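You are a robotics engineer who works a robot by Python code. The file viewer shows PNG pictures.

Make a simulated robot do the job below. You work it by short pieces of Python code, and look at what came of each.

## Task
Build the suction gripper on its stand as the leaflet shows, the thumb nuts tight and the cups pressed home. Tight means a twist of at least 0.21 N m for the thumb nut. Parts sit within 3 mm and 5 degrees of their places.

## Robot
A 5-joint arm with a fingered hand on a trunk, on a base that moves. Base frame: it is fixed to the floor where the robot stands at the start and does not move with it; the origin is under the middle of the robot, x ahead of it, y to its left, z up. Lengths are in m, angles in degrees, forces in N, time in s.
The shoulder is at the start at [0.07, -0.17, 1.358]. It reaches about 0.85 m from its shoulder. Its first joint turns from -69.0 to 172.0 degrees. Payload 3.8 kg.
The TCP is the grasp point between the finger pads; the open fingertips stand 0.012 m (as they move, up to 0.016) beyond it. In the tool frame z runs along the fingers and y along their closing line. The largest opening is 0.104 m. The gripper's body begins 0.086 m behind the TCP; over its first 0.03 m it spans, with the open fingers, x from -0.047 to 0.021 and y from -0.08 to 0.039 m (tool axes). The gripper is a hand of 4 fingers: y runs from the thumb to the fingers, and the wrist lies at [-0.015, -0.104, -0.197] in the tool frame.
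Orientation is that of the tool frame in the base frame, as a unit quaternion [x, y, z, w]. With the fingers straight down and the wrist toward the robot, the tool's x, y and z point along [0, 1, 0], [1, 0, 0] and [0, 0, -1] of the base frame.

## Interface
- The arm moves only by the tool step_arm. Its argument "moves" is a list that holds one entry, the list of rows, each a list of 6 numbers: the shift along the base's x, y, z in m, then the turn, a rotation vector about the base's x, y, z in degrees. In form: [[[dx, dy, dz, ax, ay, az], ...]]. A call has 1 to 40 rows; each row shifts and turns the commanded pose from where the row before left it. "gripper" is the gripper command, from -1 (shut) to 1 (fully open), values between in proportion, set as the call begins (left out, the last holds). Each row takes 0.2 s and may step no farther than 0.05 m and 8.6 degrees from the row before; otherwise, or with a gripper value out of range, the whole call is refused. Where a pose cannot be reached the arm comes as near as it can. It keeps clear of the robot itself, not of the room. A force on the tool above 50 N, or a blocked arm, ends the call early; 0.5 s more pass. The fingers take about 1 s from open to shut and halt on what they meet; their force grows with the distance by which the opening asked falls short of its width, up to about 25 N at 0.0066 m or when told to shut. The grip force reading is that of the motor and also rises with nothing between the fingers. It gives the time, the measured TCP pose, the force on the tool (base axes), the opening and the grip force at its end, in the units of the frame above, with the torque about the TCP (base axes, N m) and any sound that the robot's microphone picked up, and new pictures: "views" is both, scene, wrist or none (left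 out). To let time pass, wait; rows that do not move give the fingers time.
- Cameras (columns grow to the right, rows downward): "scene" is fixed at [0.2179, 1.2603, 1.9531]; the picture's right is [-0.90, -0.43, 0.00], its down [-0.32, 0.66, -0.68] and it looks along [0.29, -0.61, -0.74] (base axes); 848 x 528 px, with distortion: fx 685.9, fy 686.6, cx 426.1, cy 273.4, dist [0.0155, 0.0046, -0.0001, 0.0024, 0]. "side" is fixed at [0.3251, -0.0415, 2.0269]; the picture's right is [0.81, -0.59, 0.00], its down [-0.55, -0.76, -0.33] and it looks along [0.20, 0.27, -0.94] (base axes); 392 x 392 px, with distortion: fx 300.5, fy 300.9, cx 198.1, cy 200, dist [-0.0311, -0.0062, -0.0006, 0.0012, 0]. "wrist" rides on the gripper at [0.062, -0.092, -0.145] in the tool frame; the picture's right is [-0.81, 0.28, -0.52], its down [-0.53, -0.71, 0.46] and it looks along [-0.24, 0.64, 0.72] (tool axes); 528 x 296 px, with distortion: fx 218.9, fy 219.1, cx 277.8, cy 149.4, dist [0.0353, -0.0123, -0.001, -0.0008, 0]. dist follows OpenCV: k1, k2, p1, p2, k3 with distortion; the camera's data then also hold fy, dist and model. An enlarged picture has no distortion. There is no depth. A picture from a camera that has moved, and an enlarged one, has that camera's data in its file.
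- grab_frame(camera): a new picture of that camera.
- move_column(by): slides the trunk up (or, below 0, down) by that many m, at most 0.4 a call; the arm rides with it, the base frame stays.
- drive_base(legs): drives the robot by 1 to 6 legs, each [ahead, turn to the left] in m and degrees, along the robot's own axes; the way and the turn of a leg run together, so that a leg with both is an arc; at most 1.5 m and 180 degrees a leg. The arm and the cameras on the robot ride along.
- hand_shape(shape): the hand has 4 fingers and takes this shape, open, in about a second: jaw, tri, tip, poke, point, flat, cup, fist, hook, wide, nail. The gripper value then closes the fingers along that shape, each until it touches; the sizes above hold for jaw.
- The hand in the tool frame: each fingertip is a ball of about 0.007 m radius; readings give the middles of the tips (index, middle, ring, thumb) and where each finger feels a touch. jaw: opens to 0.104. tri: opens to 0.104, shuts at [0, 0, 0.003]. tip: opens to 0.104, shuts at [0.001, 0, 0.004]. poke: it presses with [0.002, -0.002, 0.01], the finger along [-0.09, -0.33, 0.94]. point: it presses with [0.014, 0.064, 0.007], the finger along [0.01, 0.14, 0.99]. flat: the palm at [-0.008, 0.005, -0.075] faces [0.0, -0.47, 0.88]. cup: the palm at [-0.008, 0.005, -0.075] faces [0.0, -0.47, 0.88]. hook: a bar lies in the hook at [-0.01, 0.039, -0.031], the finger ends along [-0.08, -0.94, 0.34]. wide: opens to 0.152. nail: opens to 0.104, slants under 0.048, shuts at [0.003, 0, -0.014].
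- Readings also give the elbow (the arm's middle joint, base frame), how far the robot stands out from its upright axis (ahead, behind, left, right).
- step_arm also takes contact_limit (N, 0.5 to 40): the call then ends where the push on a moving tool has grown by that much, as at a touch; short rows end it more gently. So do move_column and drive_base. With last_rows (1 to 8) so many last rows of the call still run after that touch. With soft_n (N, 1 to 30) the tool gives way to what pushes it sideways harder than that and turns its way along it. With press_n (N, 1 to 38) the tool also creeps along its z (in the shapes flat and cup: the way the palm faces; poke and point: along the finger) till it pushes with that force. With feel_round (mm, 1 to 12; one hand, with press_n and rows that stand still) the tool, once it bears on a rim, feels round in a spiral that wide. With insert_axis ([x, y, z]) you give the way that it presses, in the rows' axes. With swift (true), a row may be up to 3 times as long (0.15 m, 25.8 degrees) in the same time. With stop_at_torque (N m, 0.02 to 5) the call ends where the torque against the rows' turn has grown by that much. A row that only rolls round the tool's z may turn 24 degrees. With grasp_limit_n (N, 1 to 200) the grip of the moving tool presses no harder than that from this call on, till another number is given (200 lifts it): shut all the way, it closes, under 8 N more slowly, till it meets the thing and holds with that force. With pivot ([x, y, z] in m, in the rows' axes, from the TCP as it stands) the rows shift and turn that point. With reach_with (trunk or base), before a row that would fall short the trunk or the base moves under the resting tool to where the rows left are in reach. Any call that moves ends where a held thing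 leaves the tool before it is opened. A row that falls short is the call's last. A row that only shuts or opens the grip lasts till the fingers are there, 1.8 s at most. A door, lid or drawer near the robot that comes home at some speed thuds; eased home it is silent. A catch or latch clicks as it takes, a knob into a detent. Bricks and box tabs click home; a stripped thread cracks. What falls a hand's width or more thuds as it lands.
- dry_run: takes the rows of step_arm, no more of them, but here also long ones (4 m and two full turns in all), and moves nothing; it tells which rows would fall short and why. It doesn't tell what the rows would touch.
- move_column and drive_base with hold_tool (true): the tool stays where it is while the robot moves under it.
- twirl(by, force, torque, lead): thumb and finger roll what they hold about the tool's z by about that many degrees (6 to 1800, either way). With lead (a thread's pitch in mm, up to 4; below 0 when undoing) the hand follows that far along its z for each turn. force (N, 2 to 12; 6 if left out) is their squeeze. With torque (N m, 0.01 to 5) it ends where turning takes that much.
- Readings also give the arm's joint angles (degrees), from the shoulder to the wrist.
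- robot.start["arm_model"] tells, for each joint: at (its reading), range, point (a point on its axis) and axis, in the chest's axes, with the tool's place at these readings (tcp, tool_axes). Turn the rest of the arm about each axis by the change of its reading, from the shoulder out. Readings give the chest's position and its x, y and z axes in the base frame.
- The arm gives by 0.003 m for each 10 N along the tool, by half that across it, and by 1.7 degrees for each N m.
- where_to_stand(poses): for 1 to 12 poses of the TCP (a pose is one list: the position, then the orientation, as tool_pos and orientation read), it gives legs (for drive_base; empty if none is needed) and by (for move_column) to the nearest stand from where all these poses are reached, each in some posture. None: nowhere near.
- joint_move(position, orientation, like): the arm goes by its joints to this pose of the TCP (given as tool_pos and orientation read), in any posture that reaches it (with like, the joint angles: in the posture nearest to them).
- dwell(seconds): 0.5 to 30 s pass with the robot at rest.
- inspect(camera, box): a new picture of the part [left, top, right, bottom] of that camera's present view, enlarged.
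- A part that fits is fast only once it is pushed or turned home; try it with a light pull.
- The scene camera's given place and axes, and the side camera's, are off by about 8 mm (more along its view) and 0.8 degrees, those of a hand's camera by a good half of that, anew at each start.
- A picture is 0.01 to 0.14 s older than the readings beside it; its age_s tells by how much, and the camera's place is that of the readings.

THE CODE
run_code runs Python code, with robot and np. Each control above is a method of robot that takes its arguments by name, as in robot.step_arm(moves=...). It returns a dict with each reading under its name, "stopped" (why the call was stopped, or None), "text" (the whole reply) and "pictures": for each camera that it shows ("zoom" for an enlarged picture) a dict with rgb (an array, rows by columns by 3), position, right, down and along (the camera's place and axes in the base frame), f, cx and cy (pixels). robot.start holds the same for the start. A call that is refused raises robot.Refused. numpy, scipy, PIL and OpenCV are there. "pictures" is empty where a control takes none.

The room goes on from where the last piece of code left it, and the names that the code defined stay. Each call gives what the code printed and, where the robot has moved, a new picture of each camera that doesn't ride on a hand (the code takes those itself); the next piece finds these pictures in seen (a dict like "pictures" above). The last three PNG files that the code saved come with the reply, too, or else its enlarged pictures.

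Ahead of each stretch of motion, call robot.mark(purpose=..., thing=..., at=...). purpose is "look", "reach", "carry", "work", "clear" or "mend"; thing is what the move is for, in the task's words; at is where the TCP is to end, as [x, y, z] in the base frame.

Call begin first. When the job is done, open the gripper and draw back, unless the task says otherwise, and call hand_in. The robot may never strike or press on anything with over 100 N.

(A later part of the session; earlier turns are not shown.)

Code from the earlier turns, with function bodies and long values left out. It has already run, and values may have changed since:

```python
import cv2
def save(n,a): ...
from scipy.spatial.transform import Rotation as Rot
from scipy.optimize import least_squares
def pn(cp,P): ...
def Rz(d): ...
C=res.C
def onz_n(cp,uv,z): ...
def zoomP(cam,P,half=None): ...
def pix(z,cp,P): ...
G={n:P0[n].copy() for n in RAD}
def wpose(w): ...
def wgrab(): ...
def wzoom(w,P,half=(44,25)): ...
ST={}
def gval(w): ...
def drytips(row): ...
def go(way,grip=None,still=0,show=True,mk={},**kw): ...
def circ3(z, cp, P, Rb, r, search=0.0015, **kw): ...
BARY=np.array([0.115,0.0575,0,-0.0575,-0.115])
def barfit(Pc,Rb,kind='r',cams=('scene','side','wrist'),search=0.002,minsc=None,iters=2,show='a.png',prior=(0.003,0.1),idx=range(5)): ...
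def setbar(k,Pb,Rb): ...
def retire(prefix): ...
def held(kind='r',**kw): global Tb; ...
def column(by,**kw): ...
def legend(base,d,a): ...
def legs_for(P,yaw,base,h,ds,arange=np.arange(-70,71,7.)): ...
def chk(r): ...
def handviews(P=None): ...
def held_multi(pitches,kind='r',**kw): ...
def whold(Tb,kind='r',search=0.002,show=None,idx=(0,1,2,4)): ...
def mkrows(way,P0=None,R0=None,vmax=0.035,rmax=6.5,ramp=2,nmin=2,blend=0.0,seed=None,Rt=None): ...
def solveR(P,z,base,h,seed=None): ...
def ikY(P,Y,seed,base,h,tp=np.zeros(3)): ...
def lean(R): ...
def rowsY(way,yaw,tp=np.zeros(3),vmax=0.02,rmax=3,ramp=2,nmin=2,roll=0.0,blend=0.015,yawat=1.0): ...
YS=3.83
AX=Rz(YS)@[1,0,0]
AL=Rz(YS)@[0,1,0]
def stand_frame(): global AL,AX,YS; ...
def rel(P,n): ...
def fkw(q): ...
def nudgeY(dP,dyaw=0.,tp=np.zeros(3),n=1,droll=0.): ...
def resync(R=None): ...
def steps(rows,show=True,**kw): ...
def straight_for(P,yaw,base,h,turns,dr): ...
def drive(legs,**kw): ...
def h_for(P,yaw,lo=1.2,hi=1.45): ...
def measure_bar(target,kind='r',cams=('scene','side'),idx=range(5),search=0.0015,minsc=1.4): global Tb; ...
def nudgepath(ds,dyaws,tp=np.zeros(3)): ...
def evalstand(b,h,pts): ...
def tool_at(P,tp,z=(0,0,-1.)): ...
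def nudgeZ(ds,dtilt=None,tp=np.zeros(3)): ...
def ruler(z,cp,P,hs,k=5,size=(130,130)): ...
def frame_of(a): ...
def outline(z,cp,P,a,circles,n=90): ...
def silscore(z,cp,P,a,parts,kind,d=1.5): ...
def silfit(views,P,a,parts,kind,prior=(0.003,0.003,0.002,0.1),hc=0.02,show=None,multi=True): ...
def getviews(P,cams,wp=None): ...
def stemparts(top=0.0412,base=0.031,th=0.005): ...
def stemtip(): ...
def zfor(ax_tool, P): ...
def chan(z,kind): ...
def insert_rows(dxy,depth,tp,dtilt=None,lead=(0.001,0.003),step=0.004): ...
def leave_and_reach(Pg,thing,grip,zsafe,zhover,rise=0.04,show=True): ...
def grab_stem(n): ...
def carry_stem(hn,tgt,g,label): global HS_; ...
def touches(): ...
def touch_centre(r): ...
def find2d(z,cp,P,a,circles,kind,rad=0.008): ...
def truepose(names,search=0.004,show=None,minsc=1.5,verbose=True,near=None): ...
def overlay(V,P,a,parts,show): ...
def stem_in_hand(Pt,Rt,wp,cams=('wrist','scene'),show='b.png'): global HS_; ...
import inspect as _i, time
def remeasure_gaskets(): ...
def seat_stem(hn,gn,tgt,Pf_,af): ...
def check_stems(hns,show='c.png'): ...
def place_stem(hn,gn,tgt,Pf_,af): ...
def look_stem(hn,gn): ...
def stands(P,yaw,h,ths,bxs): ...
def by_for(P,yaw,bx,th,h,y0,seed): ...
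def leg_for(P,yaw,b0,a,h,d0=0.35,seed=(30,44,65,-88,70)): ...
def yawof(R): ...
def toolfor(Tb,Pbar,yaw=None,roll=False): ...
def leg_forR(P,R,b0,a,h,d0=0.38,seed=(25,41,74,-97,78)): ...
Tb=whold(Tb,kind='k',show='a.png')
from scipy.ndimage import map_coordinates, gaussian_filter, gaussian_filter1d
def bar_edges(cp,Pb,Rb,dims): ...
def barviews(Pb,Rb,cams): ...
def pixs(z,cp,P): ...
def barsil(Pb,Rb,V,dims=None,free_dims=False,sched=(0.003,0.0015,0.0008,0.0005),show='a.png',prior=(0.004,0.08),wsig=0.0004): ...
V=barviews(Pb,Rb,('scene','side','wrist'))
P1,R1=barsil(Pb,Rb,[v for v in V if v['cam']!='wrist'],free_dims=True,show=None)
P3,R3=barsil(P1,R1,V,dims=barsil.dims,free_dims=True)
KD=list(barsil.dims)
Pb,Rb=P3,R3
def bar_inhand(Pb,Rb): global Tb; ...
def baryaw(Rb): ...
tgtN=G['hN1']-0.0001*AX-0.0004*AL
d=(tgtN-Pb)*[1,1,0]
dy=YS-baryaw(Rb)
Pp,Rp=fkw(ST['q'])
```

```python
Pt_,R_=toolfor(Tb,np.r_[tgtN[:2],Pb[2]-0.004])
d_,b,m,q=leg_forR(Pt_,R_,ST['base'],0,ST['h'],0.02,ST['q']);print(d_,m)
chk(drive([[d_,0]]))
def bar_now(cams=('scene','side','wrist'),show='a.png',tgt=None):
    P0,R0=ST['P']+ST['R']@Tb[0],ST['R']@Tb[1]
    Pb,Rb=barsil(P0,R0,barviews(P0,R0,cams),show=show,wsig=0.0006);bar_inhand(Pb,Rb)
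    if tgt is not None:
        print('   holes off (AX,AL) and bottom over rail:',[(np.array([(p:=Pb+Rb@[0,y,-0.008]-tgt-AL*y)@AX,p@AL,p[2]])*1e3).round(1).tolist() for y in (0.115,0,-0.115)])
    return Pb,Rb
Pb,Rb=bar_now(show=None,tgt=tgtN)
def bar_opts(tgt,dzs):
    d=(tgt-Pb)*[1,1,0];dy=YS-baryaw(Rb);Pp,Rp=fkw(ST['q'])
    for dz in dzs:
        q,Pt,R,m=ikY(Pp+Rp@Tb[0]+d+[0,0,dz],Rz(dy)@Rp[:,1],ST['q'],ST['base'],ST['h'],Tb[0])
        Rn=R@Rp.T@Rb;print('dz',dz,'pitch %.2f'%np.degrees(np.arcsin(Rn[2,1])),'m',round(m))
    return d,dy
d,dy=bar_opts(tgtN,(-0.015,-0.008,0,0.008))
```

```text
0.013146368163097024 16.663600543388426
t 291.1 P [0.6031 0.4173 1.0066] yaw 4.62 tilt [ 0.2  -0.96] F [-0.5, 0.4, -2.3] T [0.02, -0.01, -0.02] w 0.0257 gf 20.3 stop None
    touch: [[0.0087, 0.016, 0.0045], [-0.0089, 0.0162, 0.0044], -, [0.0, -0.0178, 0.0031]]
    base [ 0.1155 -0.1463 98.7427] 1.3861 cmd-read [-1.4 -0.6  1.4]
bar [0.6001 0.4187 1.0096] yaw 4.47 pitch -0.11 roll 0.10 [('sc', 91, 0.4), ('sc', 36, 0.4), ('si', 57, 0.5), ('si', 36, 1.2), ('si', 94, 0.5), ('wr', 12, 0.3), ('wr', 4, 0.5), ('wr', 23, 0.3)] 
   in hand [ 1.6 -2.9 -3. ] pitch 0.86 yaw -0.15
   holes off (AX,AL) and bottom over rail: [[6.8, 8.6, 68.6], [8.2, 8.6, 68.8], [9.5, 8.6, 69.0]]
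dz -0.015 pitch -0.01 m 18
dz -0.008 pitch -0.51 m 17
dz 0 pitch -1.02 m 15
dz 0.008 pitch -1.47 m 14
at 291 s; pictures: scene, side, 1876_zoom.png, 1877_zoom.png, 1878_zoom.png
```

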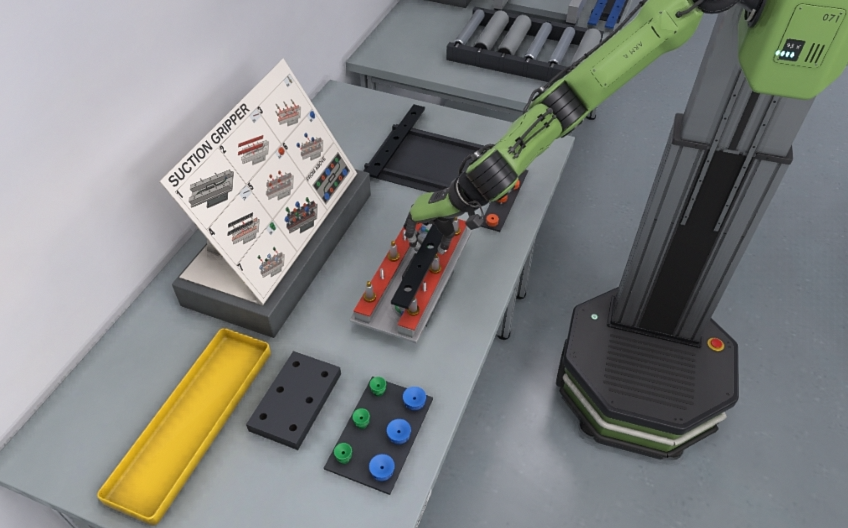

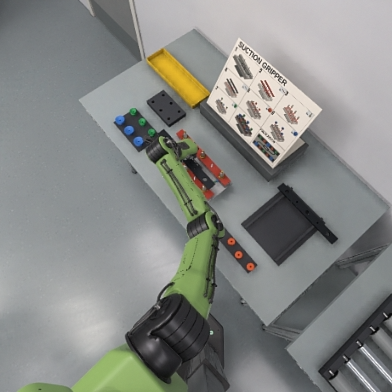

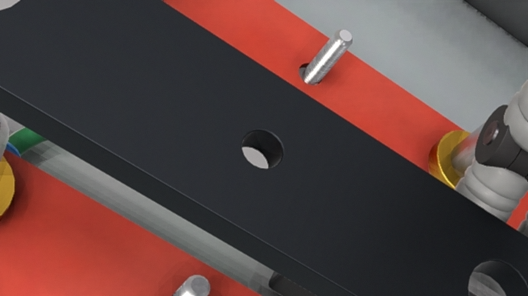

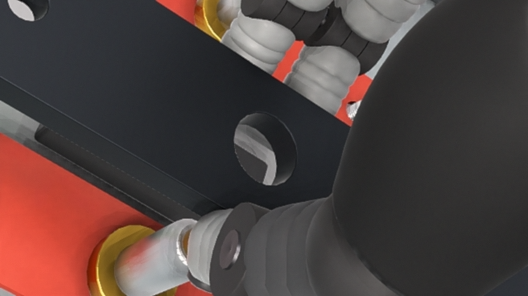

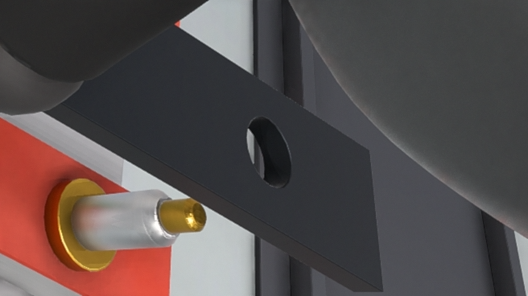

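```python
chk(steps(nudgepath([d*0.35+[0,0,-0.003],d*0.8+[0,0,-0.009],d+[0,0,-0.015]],[dy*.35,dy*.8,dy],Tb[0]),contact_limit=4))
Pb,Rb=bar_now(cams=('scene','side'),tgt=tgtN);d,dy=bar_opts(tgtN,(-0.008,0))
```

```text
lean -0.8
t 293.0 P [0.5945 0.4063 0.9937] yaw 3.97 tilt [ 0.2  -0.97] F [-0.5, 0.4, -2.6] T [-0.05, 0.0, -0.02] w 0.0258 gf 20.2 stop None
    touch: [[0.0084, 0.0164, 0.0038], [-0.0081, 0.015, 0.0033], -, [0.0007, -0.0193, 0.0028]] | joints allow a turn about the tool's z of: [0.0, 0.0]
bar [0.5919 0.4089 0.9958] yaw 1.22 pitch -0.75 roll 0.85 [('sc', 93, 0.4), ('sc', 41, 0.6), ('si', 77, 0.6), ('si', 33, 2.5), ('si', 100, 0.5)] 
   in hand [ 2.7 -2.4 -2.1] pitch 0.22 yaw -2.75
   holes off (AX,AL) and bottom over rail: [[4.7, -0.9, 53.5], [-0.5, -0.8, 55.0], [-5.7, -0.7, 56.5]]
dz -0.008 pitch -1.55 m 20
dz 0 pitch -2.12 m 19
at 293 s; pictures: scene, side, a.png
```

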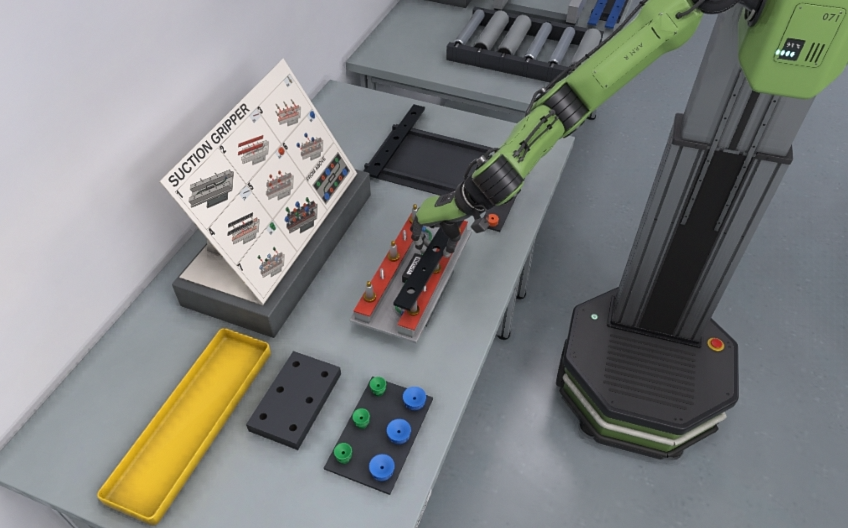

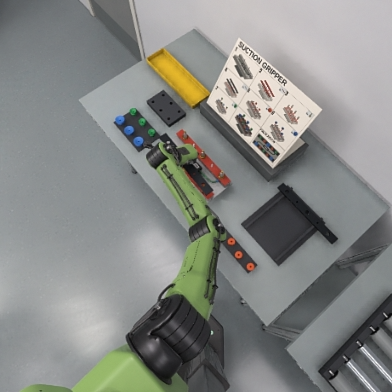

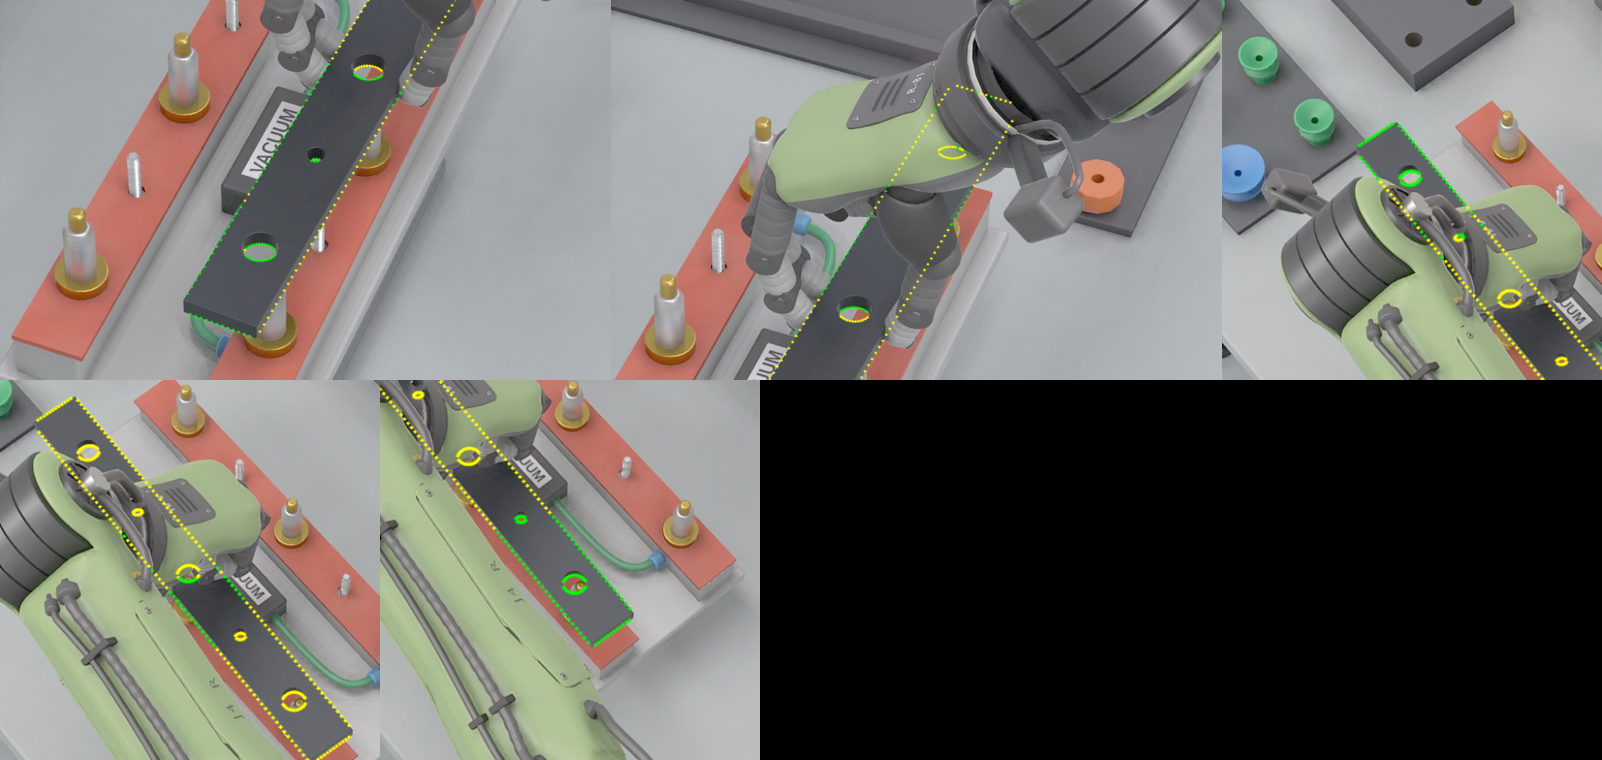

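```python
dy*=0.85
chk(steps(nudgepath([d*0.5,d+[0,0,-0.0005]],[dy*.5,dy],Tb[0])))
Pb,Rb=bar_now(cams=('scene','side'),tgt=tgtN);d,dy=bar_opts(tgtN,(-0.008,0));print(ST['fingertips'])
```

```text
lean -2.1
t 293.7 P [0.5958 0.4083 0.9934] yaw 5.84 tilt [ 0.24 -1.61] F [-0.1, -0.4, -2.0] T [0.0, 0.02, 0.04] w 0.0257 gf 19.7 stop None
    touch: [[0.0094, 0.0162, 0.0041], [-0.0082, 0.0158, 0.0041], -, [0.0007, -0.0192, 0.0033]] | joints allow a turn about the tool's z of: [0.0, 0.0]
bar [0.5921 0.4103 0.9958] yaw 3.87 pitch -1.21 roll 0.97 [('sc', 97, 0.4), ('sc', 34, 0.7), ('si', 74, 0.8), ('si', 34, 2.1), ('si', 94, 0.5)] 
   in hand [ 2.3 -3.5 -2.5] pitch 0.41 yaw -1.97
   holes off (AX,AL) and bottom over rail: [[-0.4, 0.5, 52.6], [-0.3, 0.5, 55.0], [-0.2, 0.5, 57.5]]
dz -0.008 pitch -0.79 m 20
dz 0 pitch -1.38 m 19
[[0.0097, 0.0195, 0.0043], [-0.0085, 0.0191, 0.0039], [-0.0257, -0.0054, -0.0659], [0.001, -0.0246, 0.0025]]
at 294 s; pictures: scene, side, a.png
```

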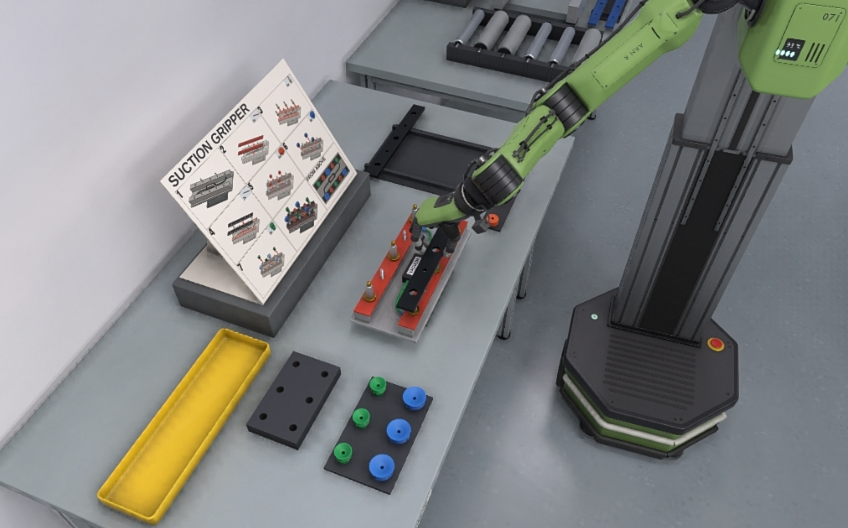

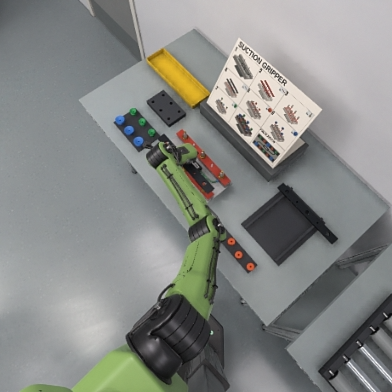

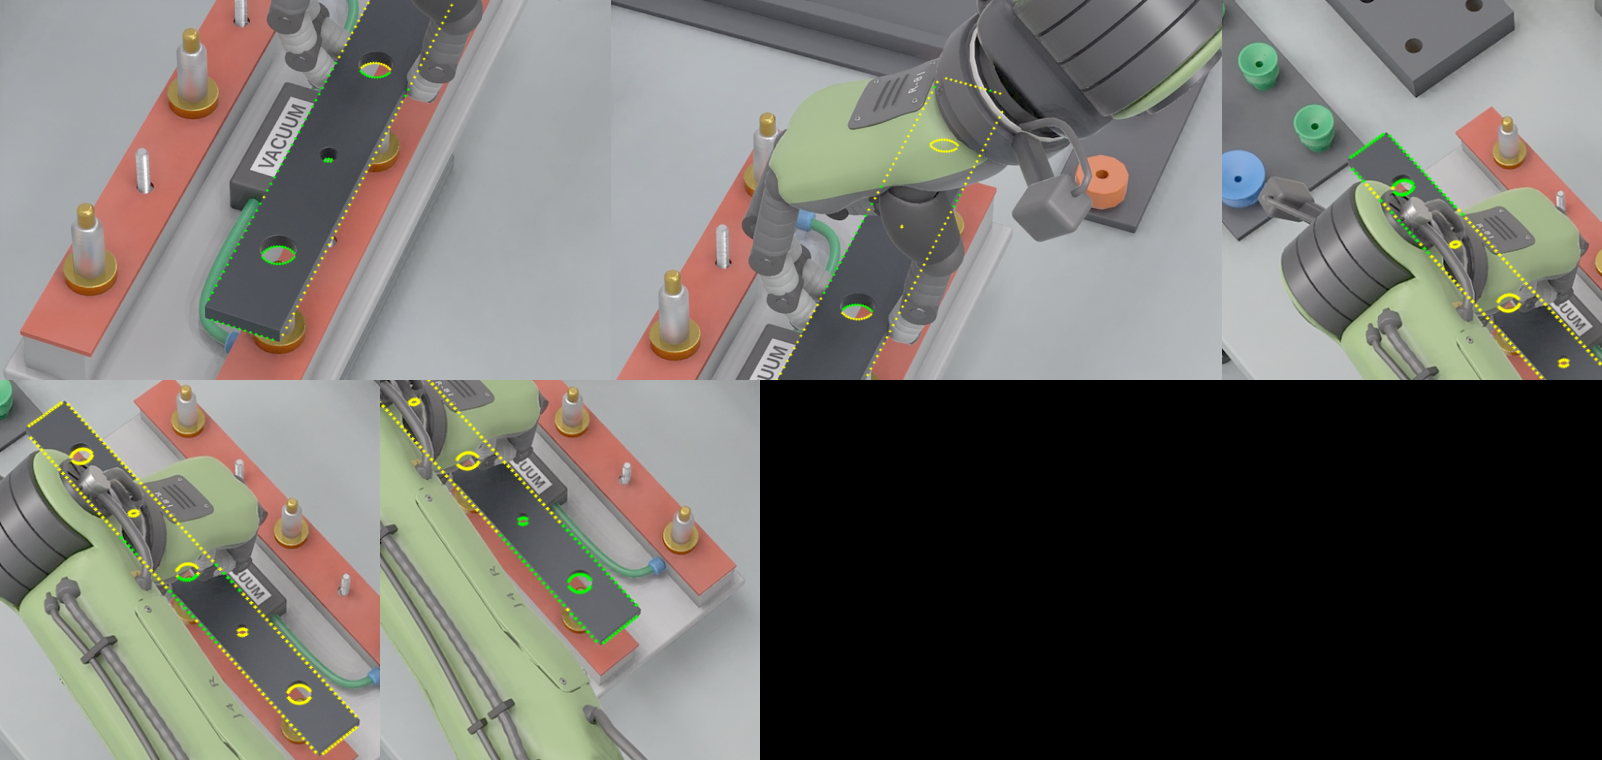

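```python
chk(steps(nudgepath([d*0.5+[0,0,-0.004],d+[0,0,-0.009],d+[0,0,-0.012]],[0,0,-0.1],Tb[0]),contact_limit=3))
Pb,Rb=bar_now(cams=('scene','side'),tgt=tgtN);d,dy=bar_opts(tgtN,(-0.03,-0.015,0))
```

```text
lean -0.9
t 294.9 P [0.5948 0.4068 0.9875] yaw 5.84 tilt [ 0.16 -1.53] F [-0.2, 0.1, -1.4] T [0.0, 0.0, -0.02] w 0.0261 gf 20.1 stop stopped in row 3: the force on the tool changed by as much as was asked; the commanded pose now lies on the row's line, as far along as the tool got
    touch: [[0.0083, 0.0144, 0.0042], [-0.0095, 0.0152, 0.0043], -, [-0.0004, -0.0189, 0.0028]] | joints allow a turn about the tool's z of: [0.0, 0.0] | stopped in row 3: the force on the tool changed by as much as was asked; the commanded pose now lies on the row's line, as far along as the tool got
Traceback (most recent call last):
  File "code122", line 1, in <module>
    chk(steps(nudgepath([d*0.5+[0,0,-0.004],d+[0,0,-0.009],d+[0,0,-0.012]],[0,0,-0.1],Tb[0]),contact_limit=3))
    ~~~^^^^^^^^^^^^^^^^^^^^^^^^^^^^^^^^^^^^^^^^^^^^^^^^^^^^^^^^^^^^^^^^^^^^^^^^^^^^^^^^^^^^^^^^^^^^^^^^^^^^^^^
  File "code38", line 3, in chk
    if r['stopped']: raise RuntimeError('stopped: '+str(r['stopped']))
                     ^^^^^^^^^^^^^^^^^^^^^^^^^^^^^^^^^^^^^^^^^^^^^^^^^
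RuntimeError: stopped: stopped in row 3: the force on the tool changed by as much as was asked; the commanded pose now lies on the row's line, as far along as the tool got
at 295 s; pictures: scene, side
```

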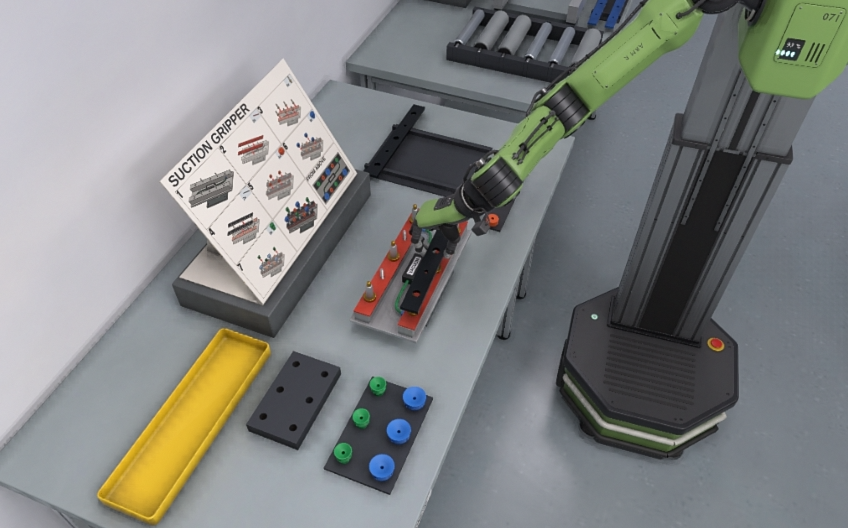

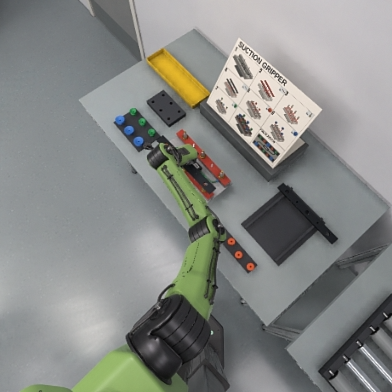

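```python
Pb,Rb=bar_now(cams=('scene','side'),tgt=tgtN,show=None)
P0,R0=Pb,Rb;Pb,Rb=barsil(P0,R0,barviews(P0,R0,('scene','side','wrist')),wsig=0.002);bar_inhand(Pb,Rb)
d,dy=bar_opts(tgtN,(-0.03,-0.015,0));print(ST['fingertips'])
```

```text
bar [0.5925 0.4082 0.9898] yaw 6.56 pitch -0.05 roll 0.74 [('sc', 88, 0.5), ('sc', 32, 0.6), ('si', 47, 0.6), ('si', 34, 2.2), ('si', 101, 0.5)] 
   in hand [ 1.6 -2.1 -2.3] pitch 1.50 yaw 0.72
   holes off (AX,AL) and bottom over rail: [[-5.5, -1.5, 48.9], [0.0, -1.4, 49.0], [5.5, -1.2, 49.1]]
bar [0.5925 0.4083 0.9898] yaw 6.55 pitch -0.02 roll 0.84 [('sc', 88, 0.4), ('sc', 32, 0.5), ('si', 47, 0.6), ('si', 30, 2.0), ('si', 101, 0.5), ('wr', 52, 0.1), ('wr', 35, 0.1), ('wr', 43, 0.1), ('wr', 64, 0.1)] 
   in hand [ 1.7 -2.2 -2.4] pitch 1.52 yaw 0.71
dz -0.03 pitch 4.93 m 26
dz -0.015 pitch 3.26 m 23
dz 0 pitch 1.91 m 20
[[0.0083, 0.0205, 0.004], [-0.0102, 0.0204, 0.0035], [-0.0257, -0.0054, -0.0659], [-0.0004, -0.024, 0.0026]]
at 295 s; pictures: a.png
```

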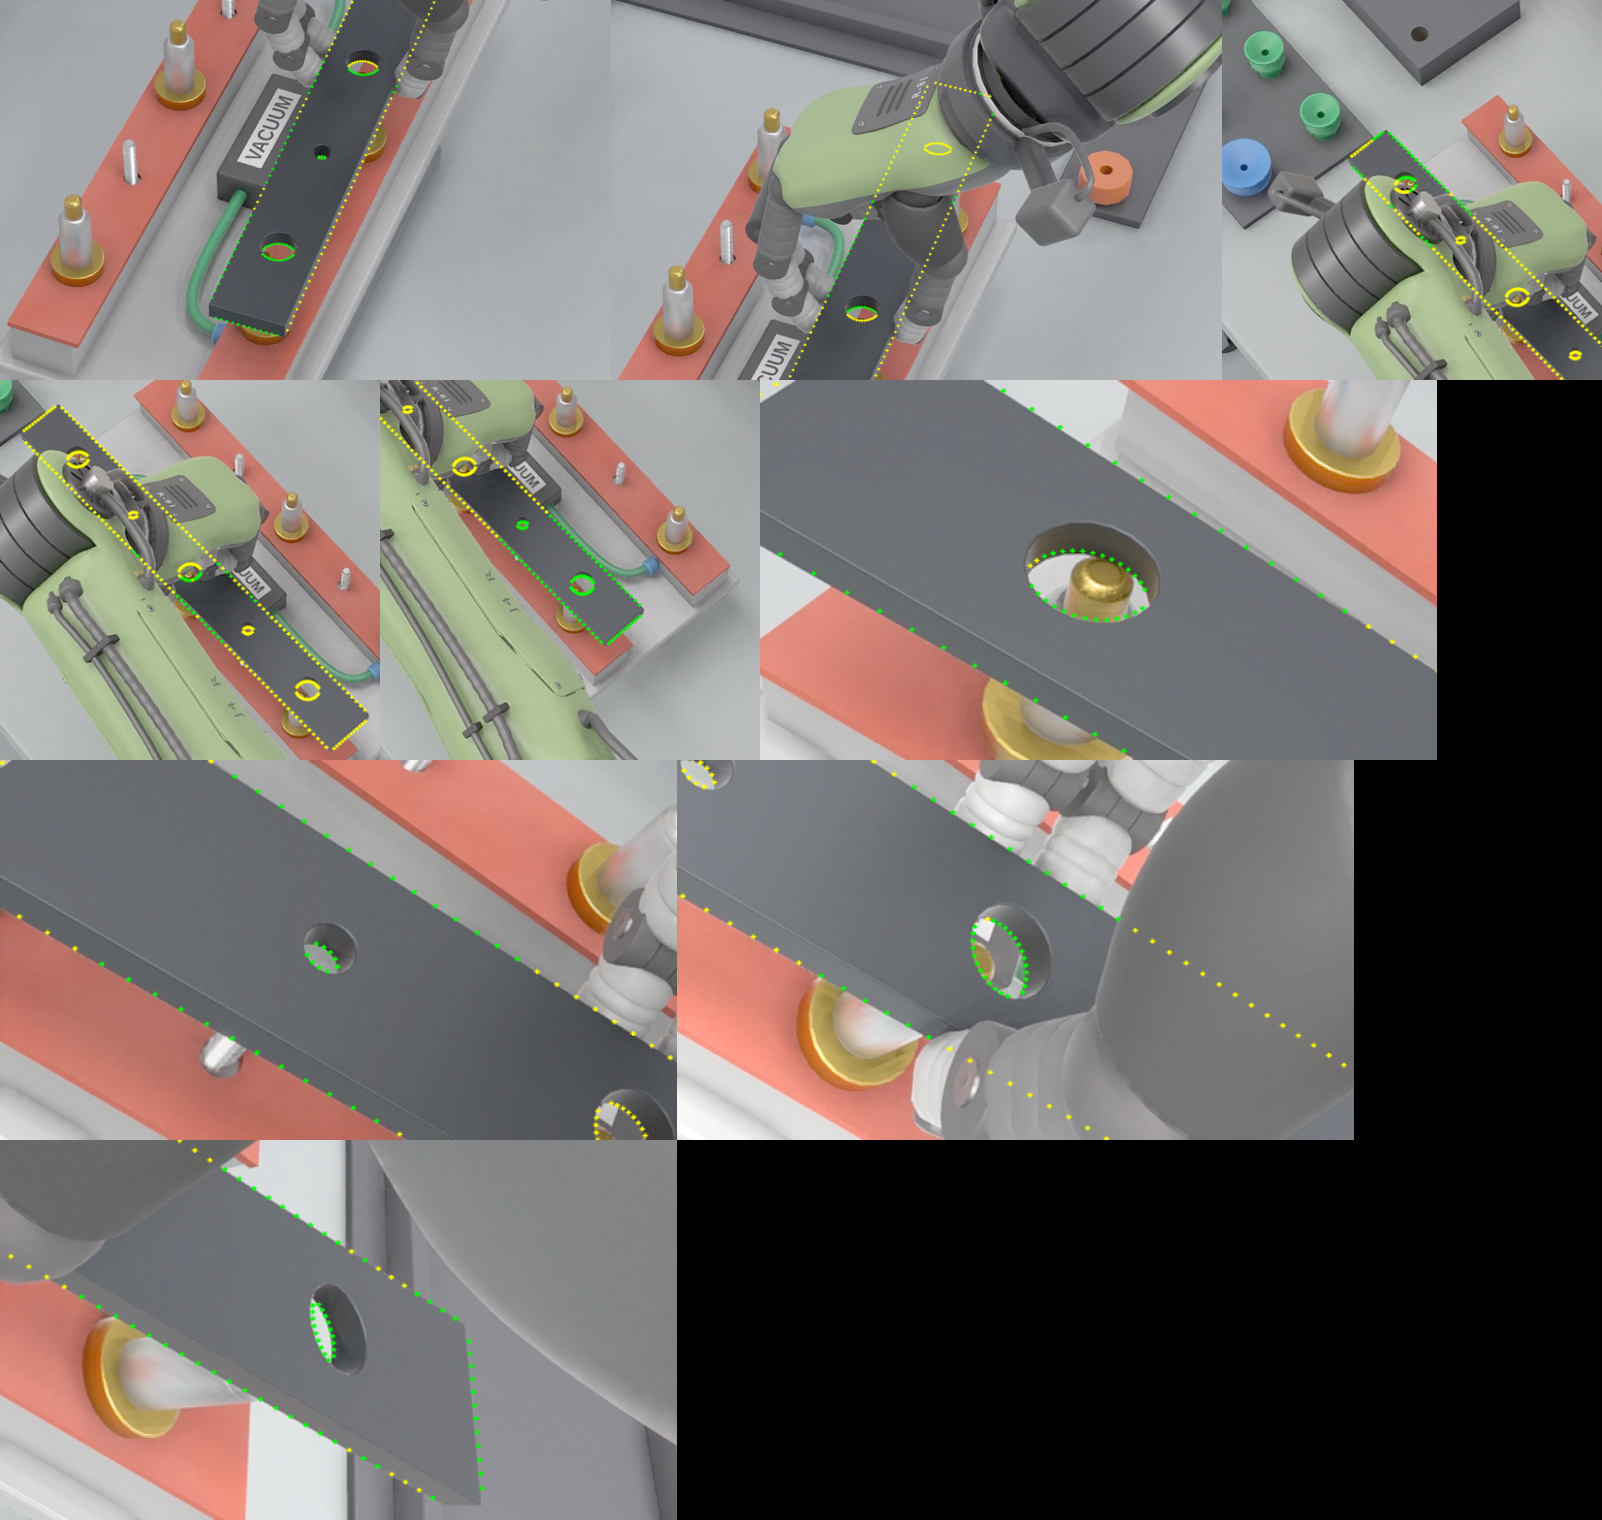

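```python
dy=-2.4
chk(steps(nudgepath([d*0.2+[0,0,0.003],d*0.6+[0,0,0.005],d+[0,0,0.006]],[dy*.2,dy*.6,dy],Tb[0])+[[0]*6]*2))
Pb,Rb=bar_now(cams=('scene','side'),tgt=tgtN,show=None);d,dy=bar_opts(tgtN,(0,));print(ST['fingertips'])
save('a.png',handviews())
```

```text
lean -0.3
t 296.0 P [0.5948 0.409  0.9925] yaw 3.65 tilt [-0.06 -0.57] F [-0.2, 0.2, -2.3] T [-0.02, 0.0, 0.01] w 0.0258 gf 20.1 stop None
    mean force: [0.38, 0.16, -2.44] | touch: [[0.0085, 0.0145, 0.0044], [-0.0096, 0.0141, 0.0041], -, [-0.0016, -0.019, 0.0029]] | joints allow a turn about the tool's z of: [0.0, 0.0]
bar [0.5921 0.4096 0.9946] yaw 3.91 pitch -0.29 roll 0.99 [('sc', 95, 0.4), ('sc', 36, 1.0), ('si', 75, 0.8), ('si', 31, 2.0), ('si', 94, 0.6)] 
   in hand [ 0.7 -2.6 -2.1] pitch 0.28 yaw 0.27
   holes off (AX,AL) and bottom over rail: [[-0.4, -0.0, 53.2], [-0.2, -0.0, 53.8], [-0.0, -0.0, 54.4]]
dz 0 pitch -0.27 m 19
[[0.0083, 0.0205, 0.004], [-0.0102, 0.0204, 0.0035], [-0.0257, -0.0054, -0.0659], [-0.0004, -0.024, 0.0026]]
at 296 s; pictures: scene, side, a.png
```

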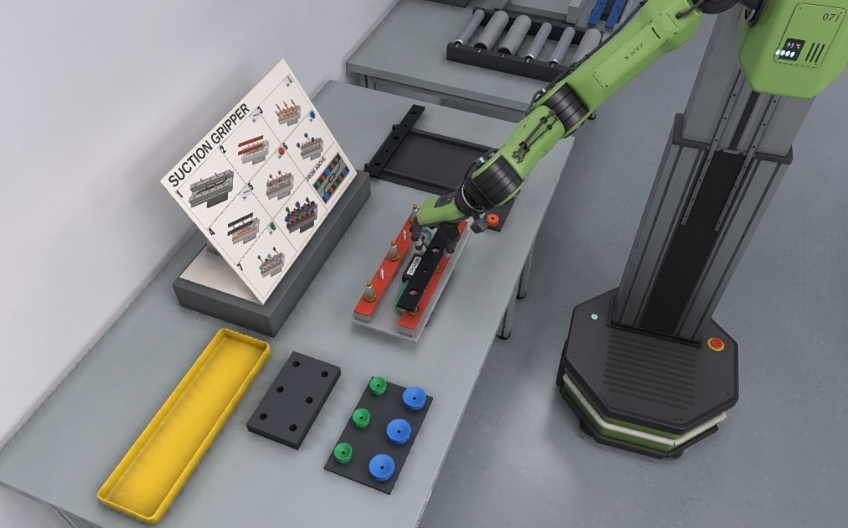

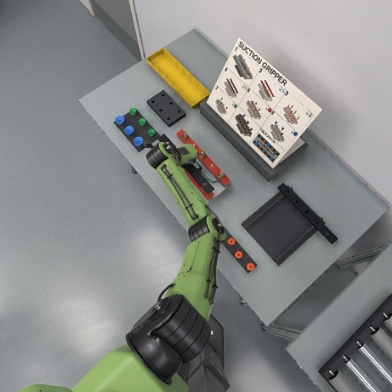

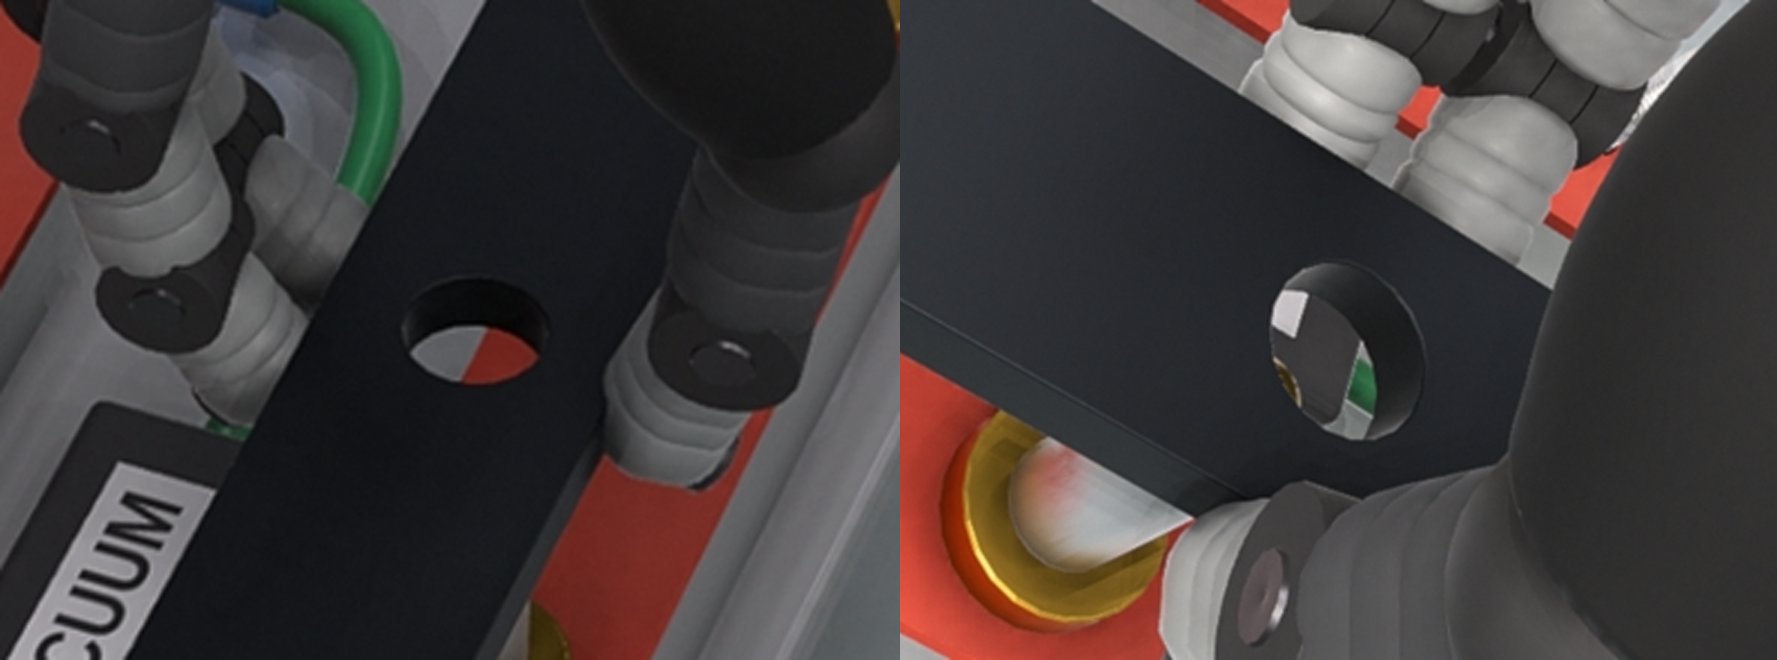

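```python
r=column(-0.020,contact_limit=3.5)
Pb,Rb=bar_now(cams=('scene','side'),tgt=tgtN)
low=Pb[2]-0.008-G['hN1'][2]
if not r['stopped'] and abs(Rb[2,1])<0.025 and abs(baryaw(Rb)-YS)<0.7:
    r=column(-(low-0.009+0.001),contact_limit=4)
    Pb,Rb=bar_now(cams=('scene','side'),tgt=tgtN)
```

```text
t 297.9 P [0.5961 0.4093 0.9769] yaw 3.65 tilt [ 0.02 -0.49] F [-0.9, 1.0, -1.3] T [0.01, -0.01, -0.02] w 0.0258 gf 19.7 stop the force on the tool changed by as much as was asked; the commanded pose is now the measured one
    touch: [[0.0093, 0.016, 0.0043], [-0.0083, 0.0156, 0.0046], -, [0.0008, -0.0188, 0.0029]] | stopped: the force on the tool changed by as much as was asked; the commanded pose is now the measured one
    h 1.3685 cmd-read [-0.5 -0.4 -0.6]
bar [0.5929 0.4104 0.9798] yaw 2.11 pitch 0.06 roll 0.30 [('sc', 66, 0.4), ('sc', 31, 0.7), ('si', 69, 0.5), ('si', 32, 2.3), ('si', 91, 0.7)] 
   in hand [ 1.3 -3.2 -2.9] pitch 0.55 yaw -1.54
   holes off (AX,AL) and bottom over rail: [[3.9, 0.7, 39.2], [0.5, 0.8, 39.0], [-3.0, 0.8, 38.9]]
at 298 s; pictures: scene, side, a.png
```

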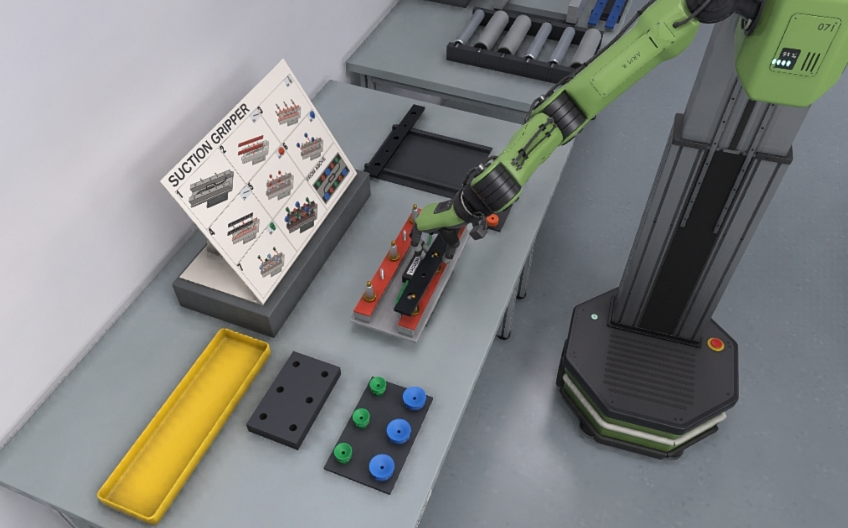

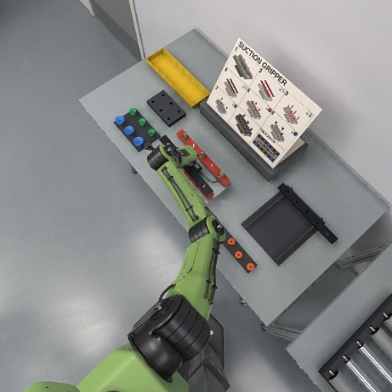

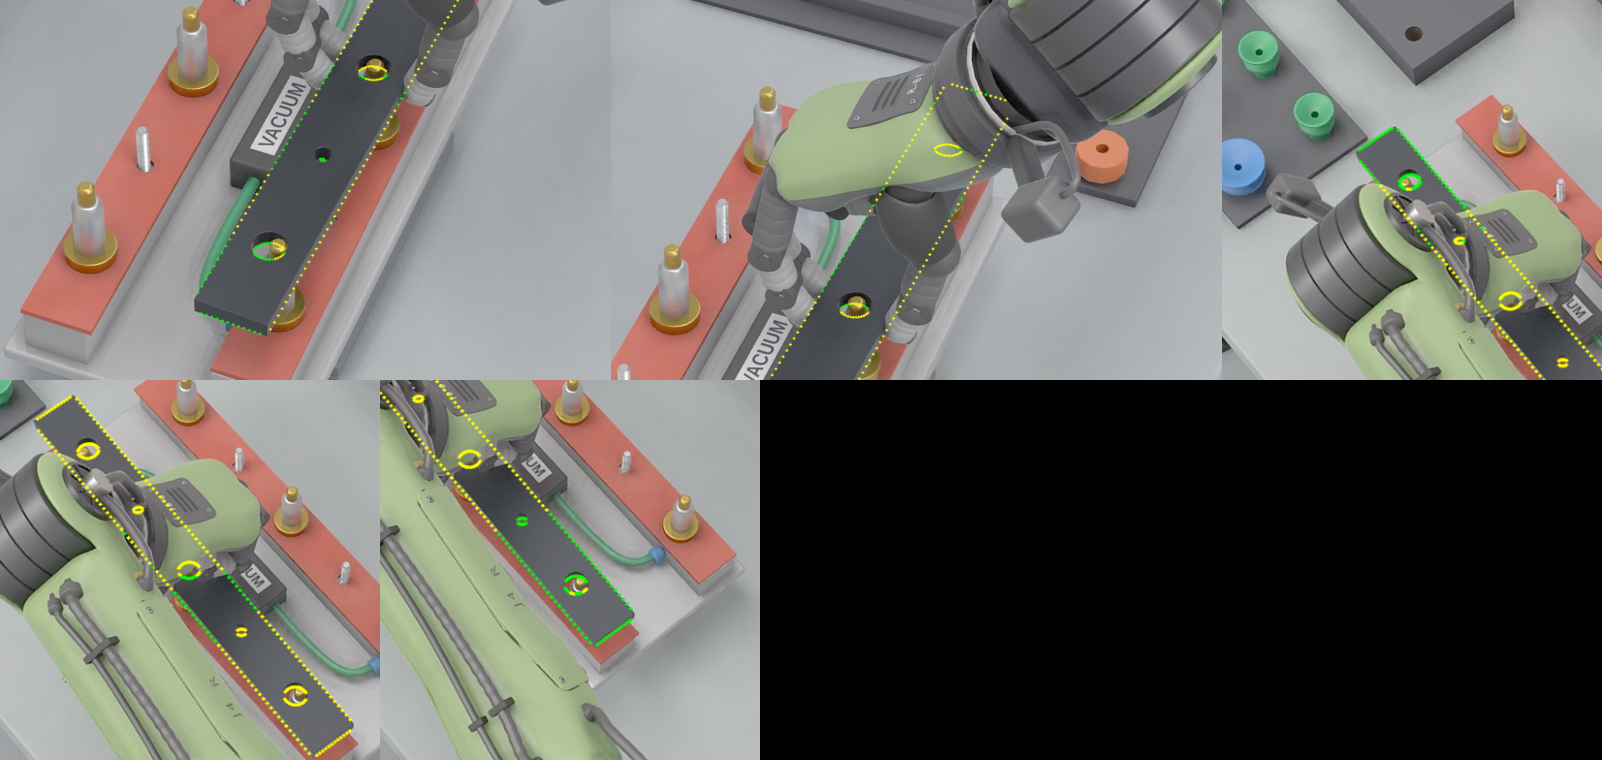

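```python
d=-0.0005*AX-0.0007*AL
r=steps(nudgepath([d*0.5+[0,0,0.0003],d,d+[0,0,-0.0005],d+[0,0,-0.0015],d+[0,0,-0.004],d+[0,0,-0.007]],[0.7,1.5,2.1,2.4,2.3,2.0],Tb[0]),contact_limit=5)
Pb,Rb=bar_now(cams=('scene','side'),tgt=tgtN)
```

```text
lean -1.3
t 299.8 P [0.596  0.409  0.9692] yaw 5.43 tilt [ 0.3 -1.2] F [0.1, 0.7, -2.6] T [-0.01, -0.02, -0.03] w 0.0258 gf 20.0 stop None
    touch: [[0.0093, 0.015, 0.0037], [-0.0086, 0.0154, 0.0033], -, [0.0, -0.0192, 0.0031]] | joints allow a turn about the tool's z of: [0.0, 0.0]
bar [0.5942 0.4093 0.9723] yaw 4.41 pitch -1.48 roll -14.34 [('sc', 87, 0.3), ('sc', 21, 0.4), ('si', 49, 1.5), ('si', 29, 1.0), ('si', 84, 1.9)] 
   in hand [ 0.4 -1.8 -3.1] pitch -0.26 yaw -1.01
   holes off (AX,AL) and bottom over rail: [[-1.5, -0.7, 28.8], [-0.3, -0.7, 31.8], [0.9, -0.6, 34.7]]
at 300 s; pictures: scene, side, a.png
```

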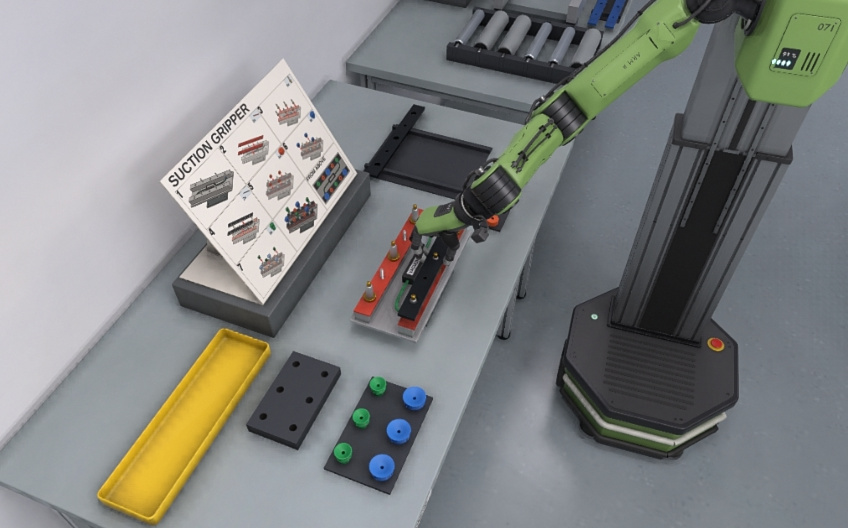

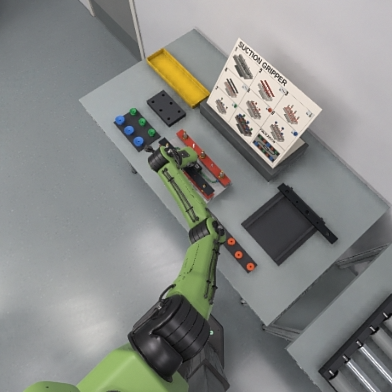

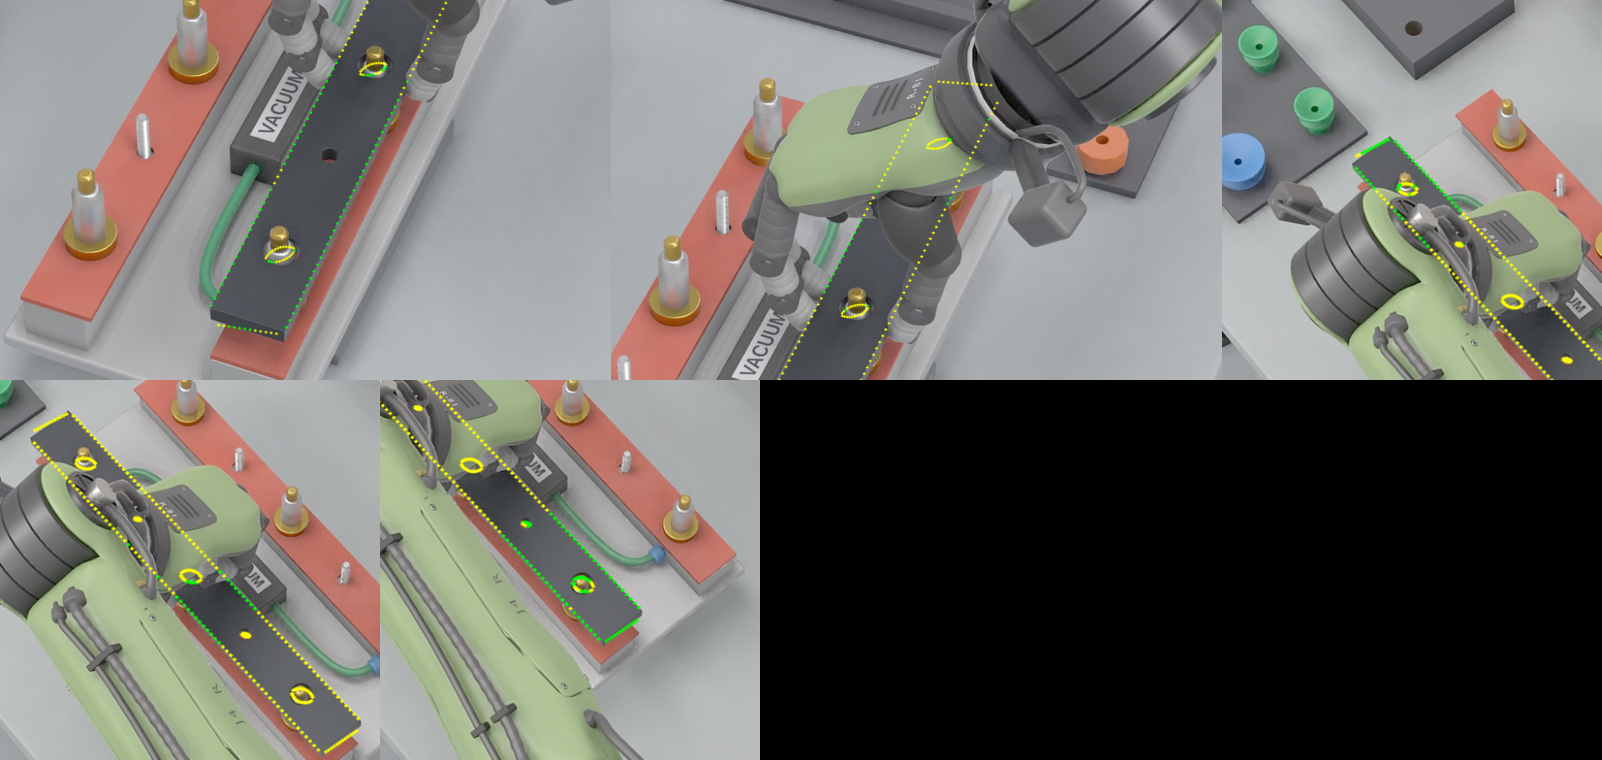

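```python
Tb=(np.array([0.0008,-0.003,-0.0026]),ST['R'].T@Rz(4.0)@Rot.from_euler('x',-1.0,degrees=True).as_matrix())
zs=[0.003,0.006,0.009,0.013,0.017,0.020,0.0225,0.0245]
r=steps(nudgepath([[0,0,-z] for z in zs],[-0.5*z/0.0245 for z in zs],Tb[0]),contact_limit=5)
_be=bar_edges;NOHOLES=True
def bar_edges(cp,Pb,Rb,dims):
    p,t,n,k=_be(cp,Pb,Rb,dims);m=(k<2)|(not NOHOLES);return p[m],t[m],n[m],k[m]
Tb=(Tb[0],ST['R'].T@Rz(3.9))
Pb,Rb=bar_now(cams=('scene','side'),tgt=tgtN)
```

```text
lean 1.3
t 301.8 P [0.596  0.4094 0.9467] yaw 5.03 tilt [-0.05  1.13] F [0.0, -1.6, 2.6] T [-0.03, 0.06, -0.06] w 0.0257 gf 19.8 stop None
    touch: [[0.0097, 0.0155, 0.004], [-0.009, 0.0147, 0.0037], -, [-0.0012, -0.019, 0.002]] | joints allow a turn about the tool's z of: [0.0, 0.0]
bar [0.5962 0.4095 0.9445] yaw 4.69 pitch 0.96 roll -14.13 [('sc', 83, 0.4), ('sc', 23, 0.8), ('si', 39, 1.5), ('si', 22, 0.4), ('si', 62, 1.1)] 
   in hand [0.1 0.2 2.2] pitch -0.17 yaw -0.34
   holes off (AX,AL) and bottom over rail: [[-0.1, -0.2, 5.9], [1.7, -0.2, 4.0], [3.5, -0.2, 2.1]]
at 302 s; pictures: scene, side, a.png
```

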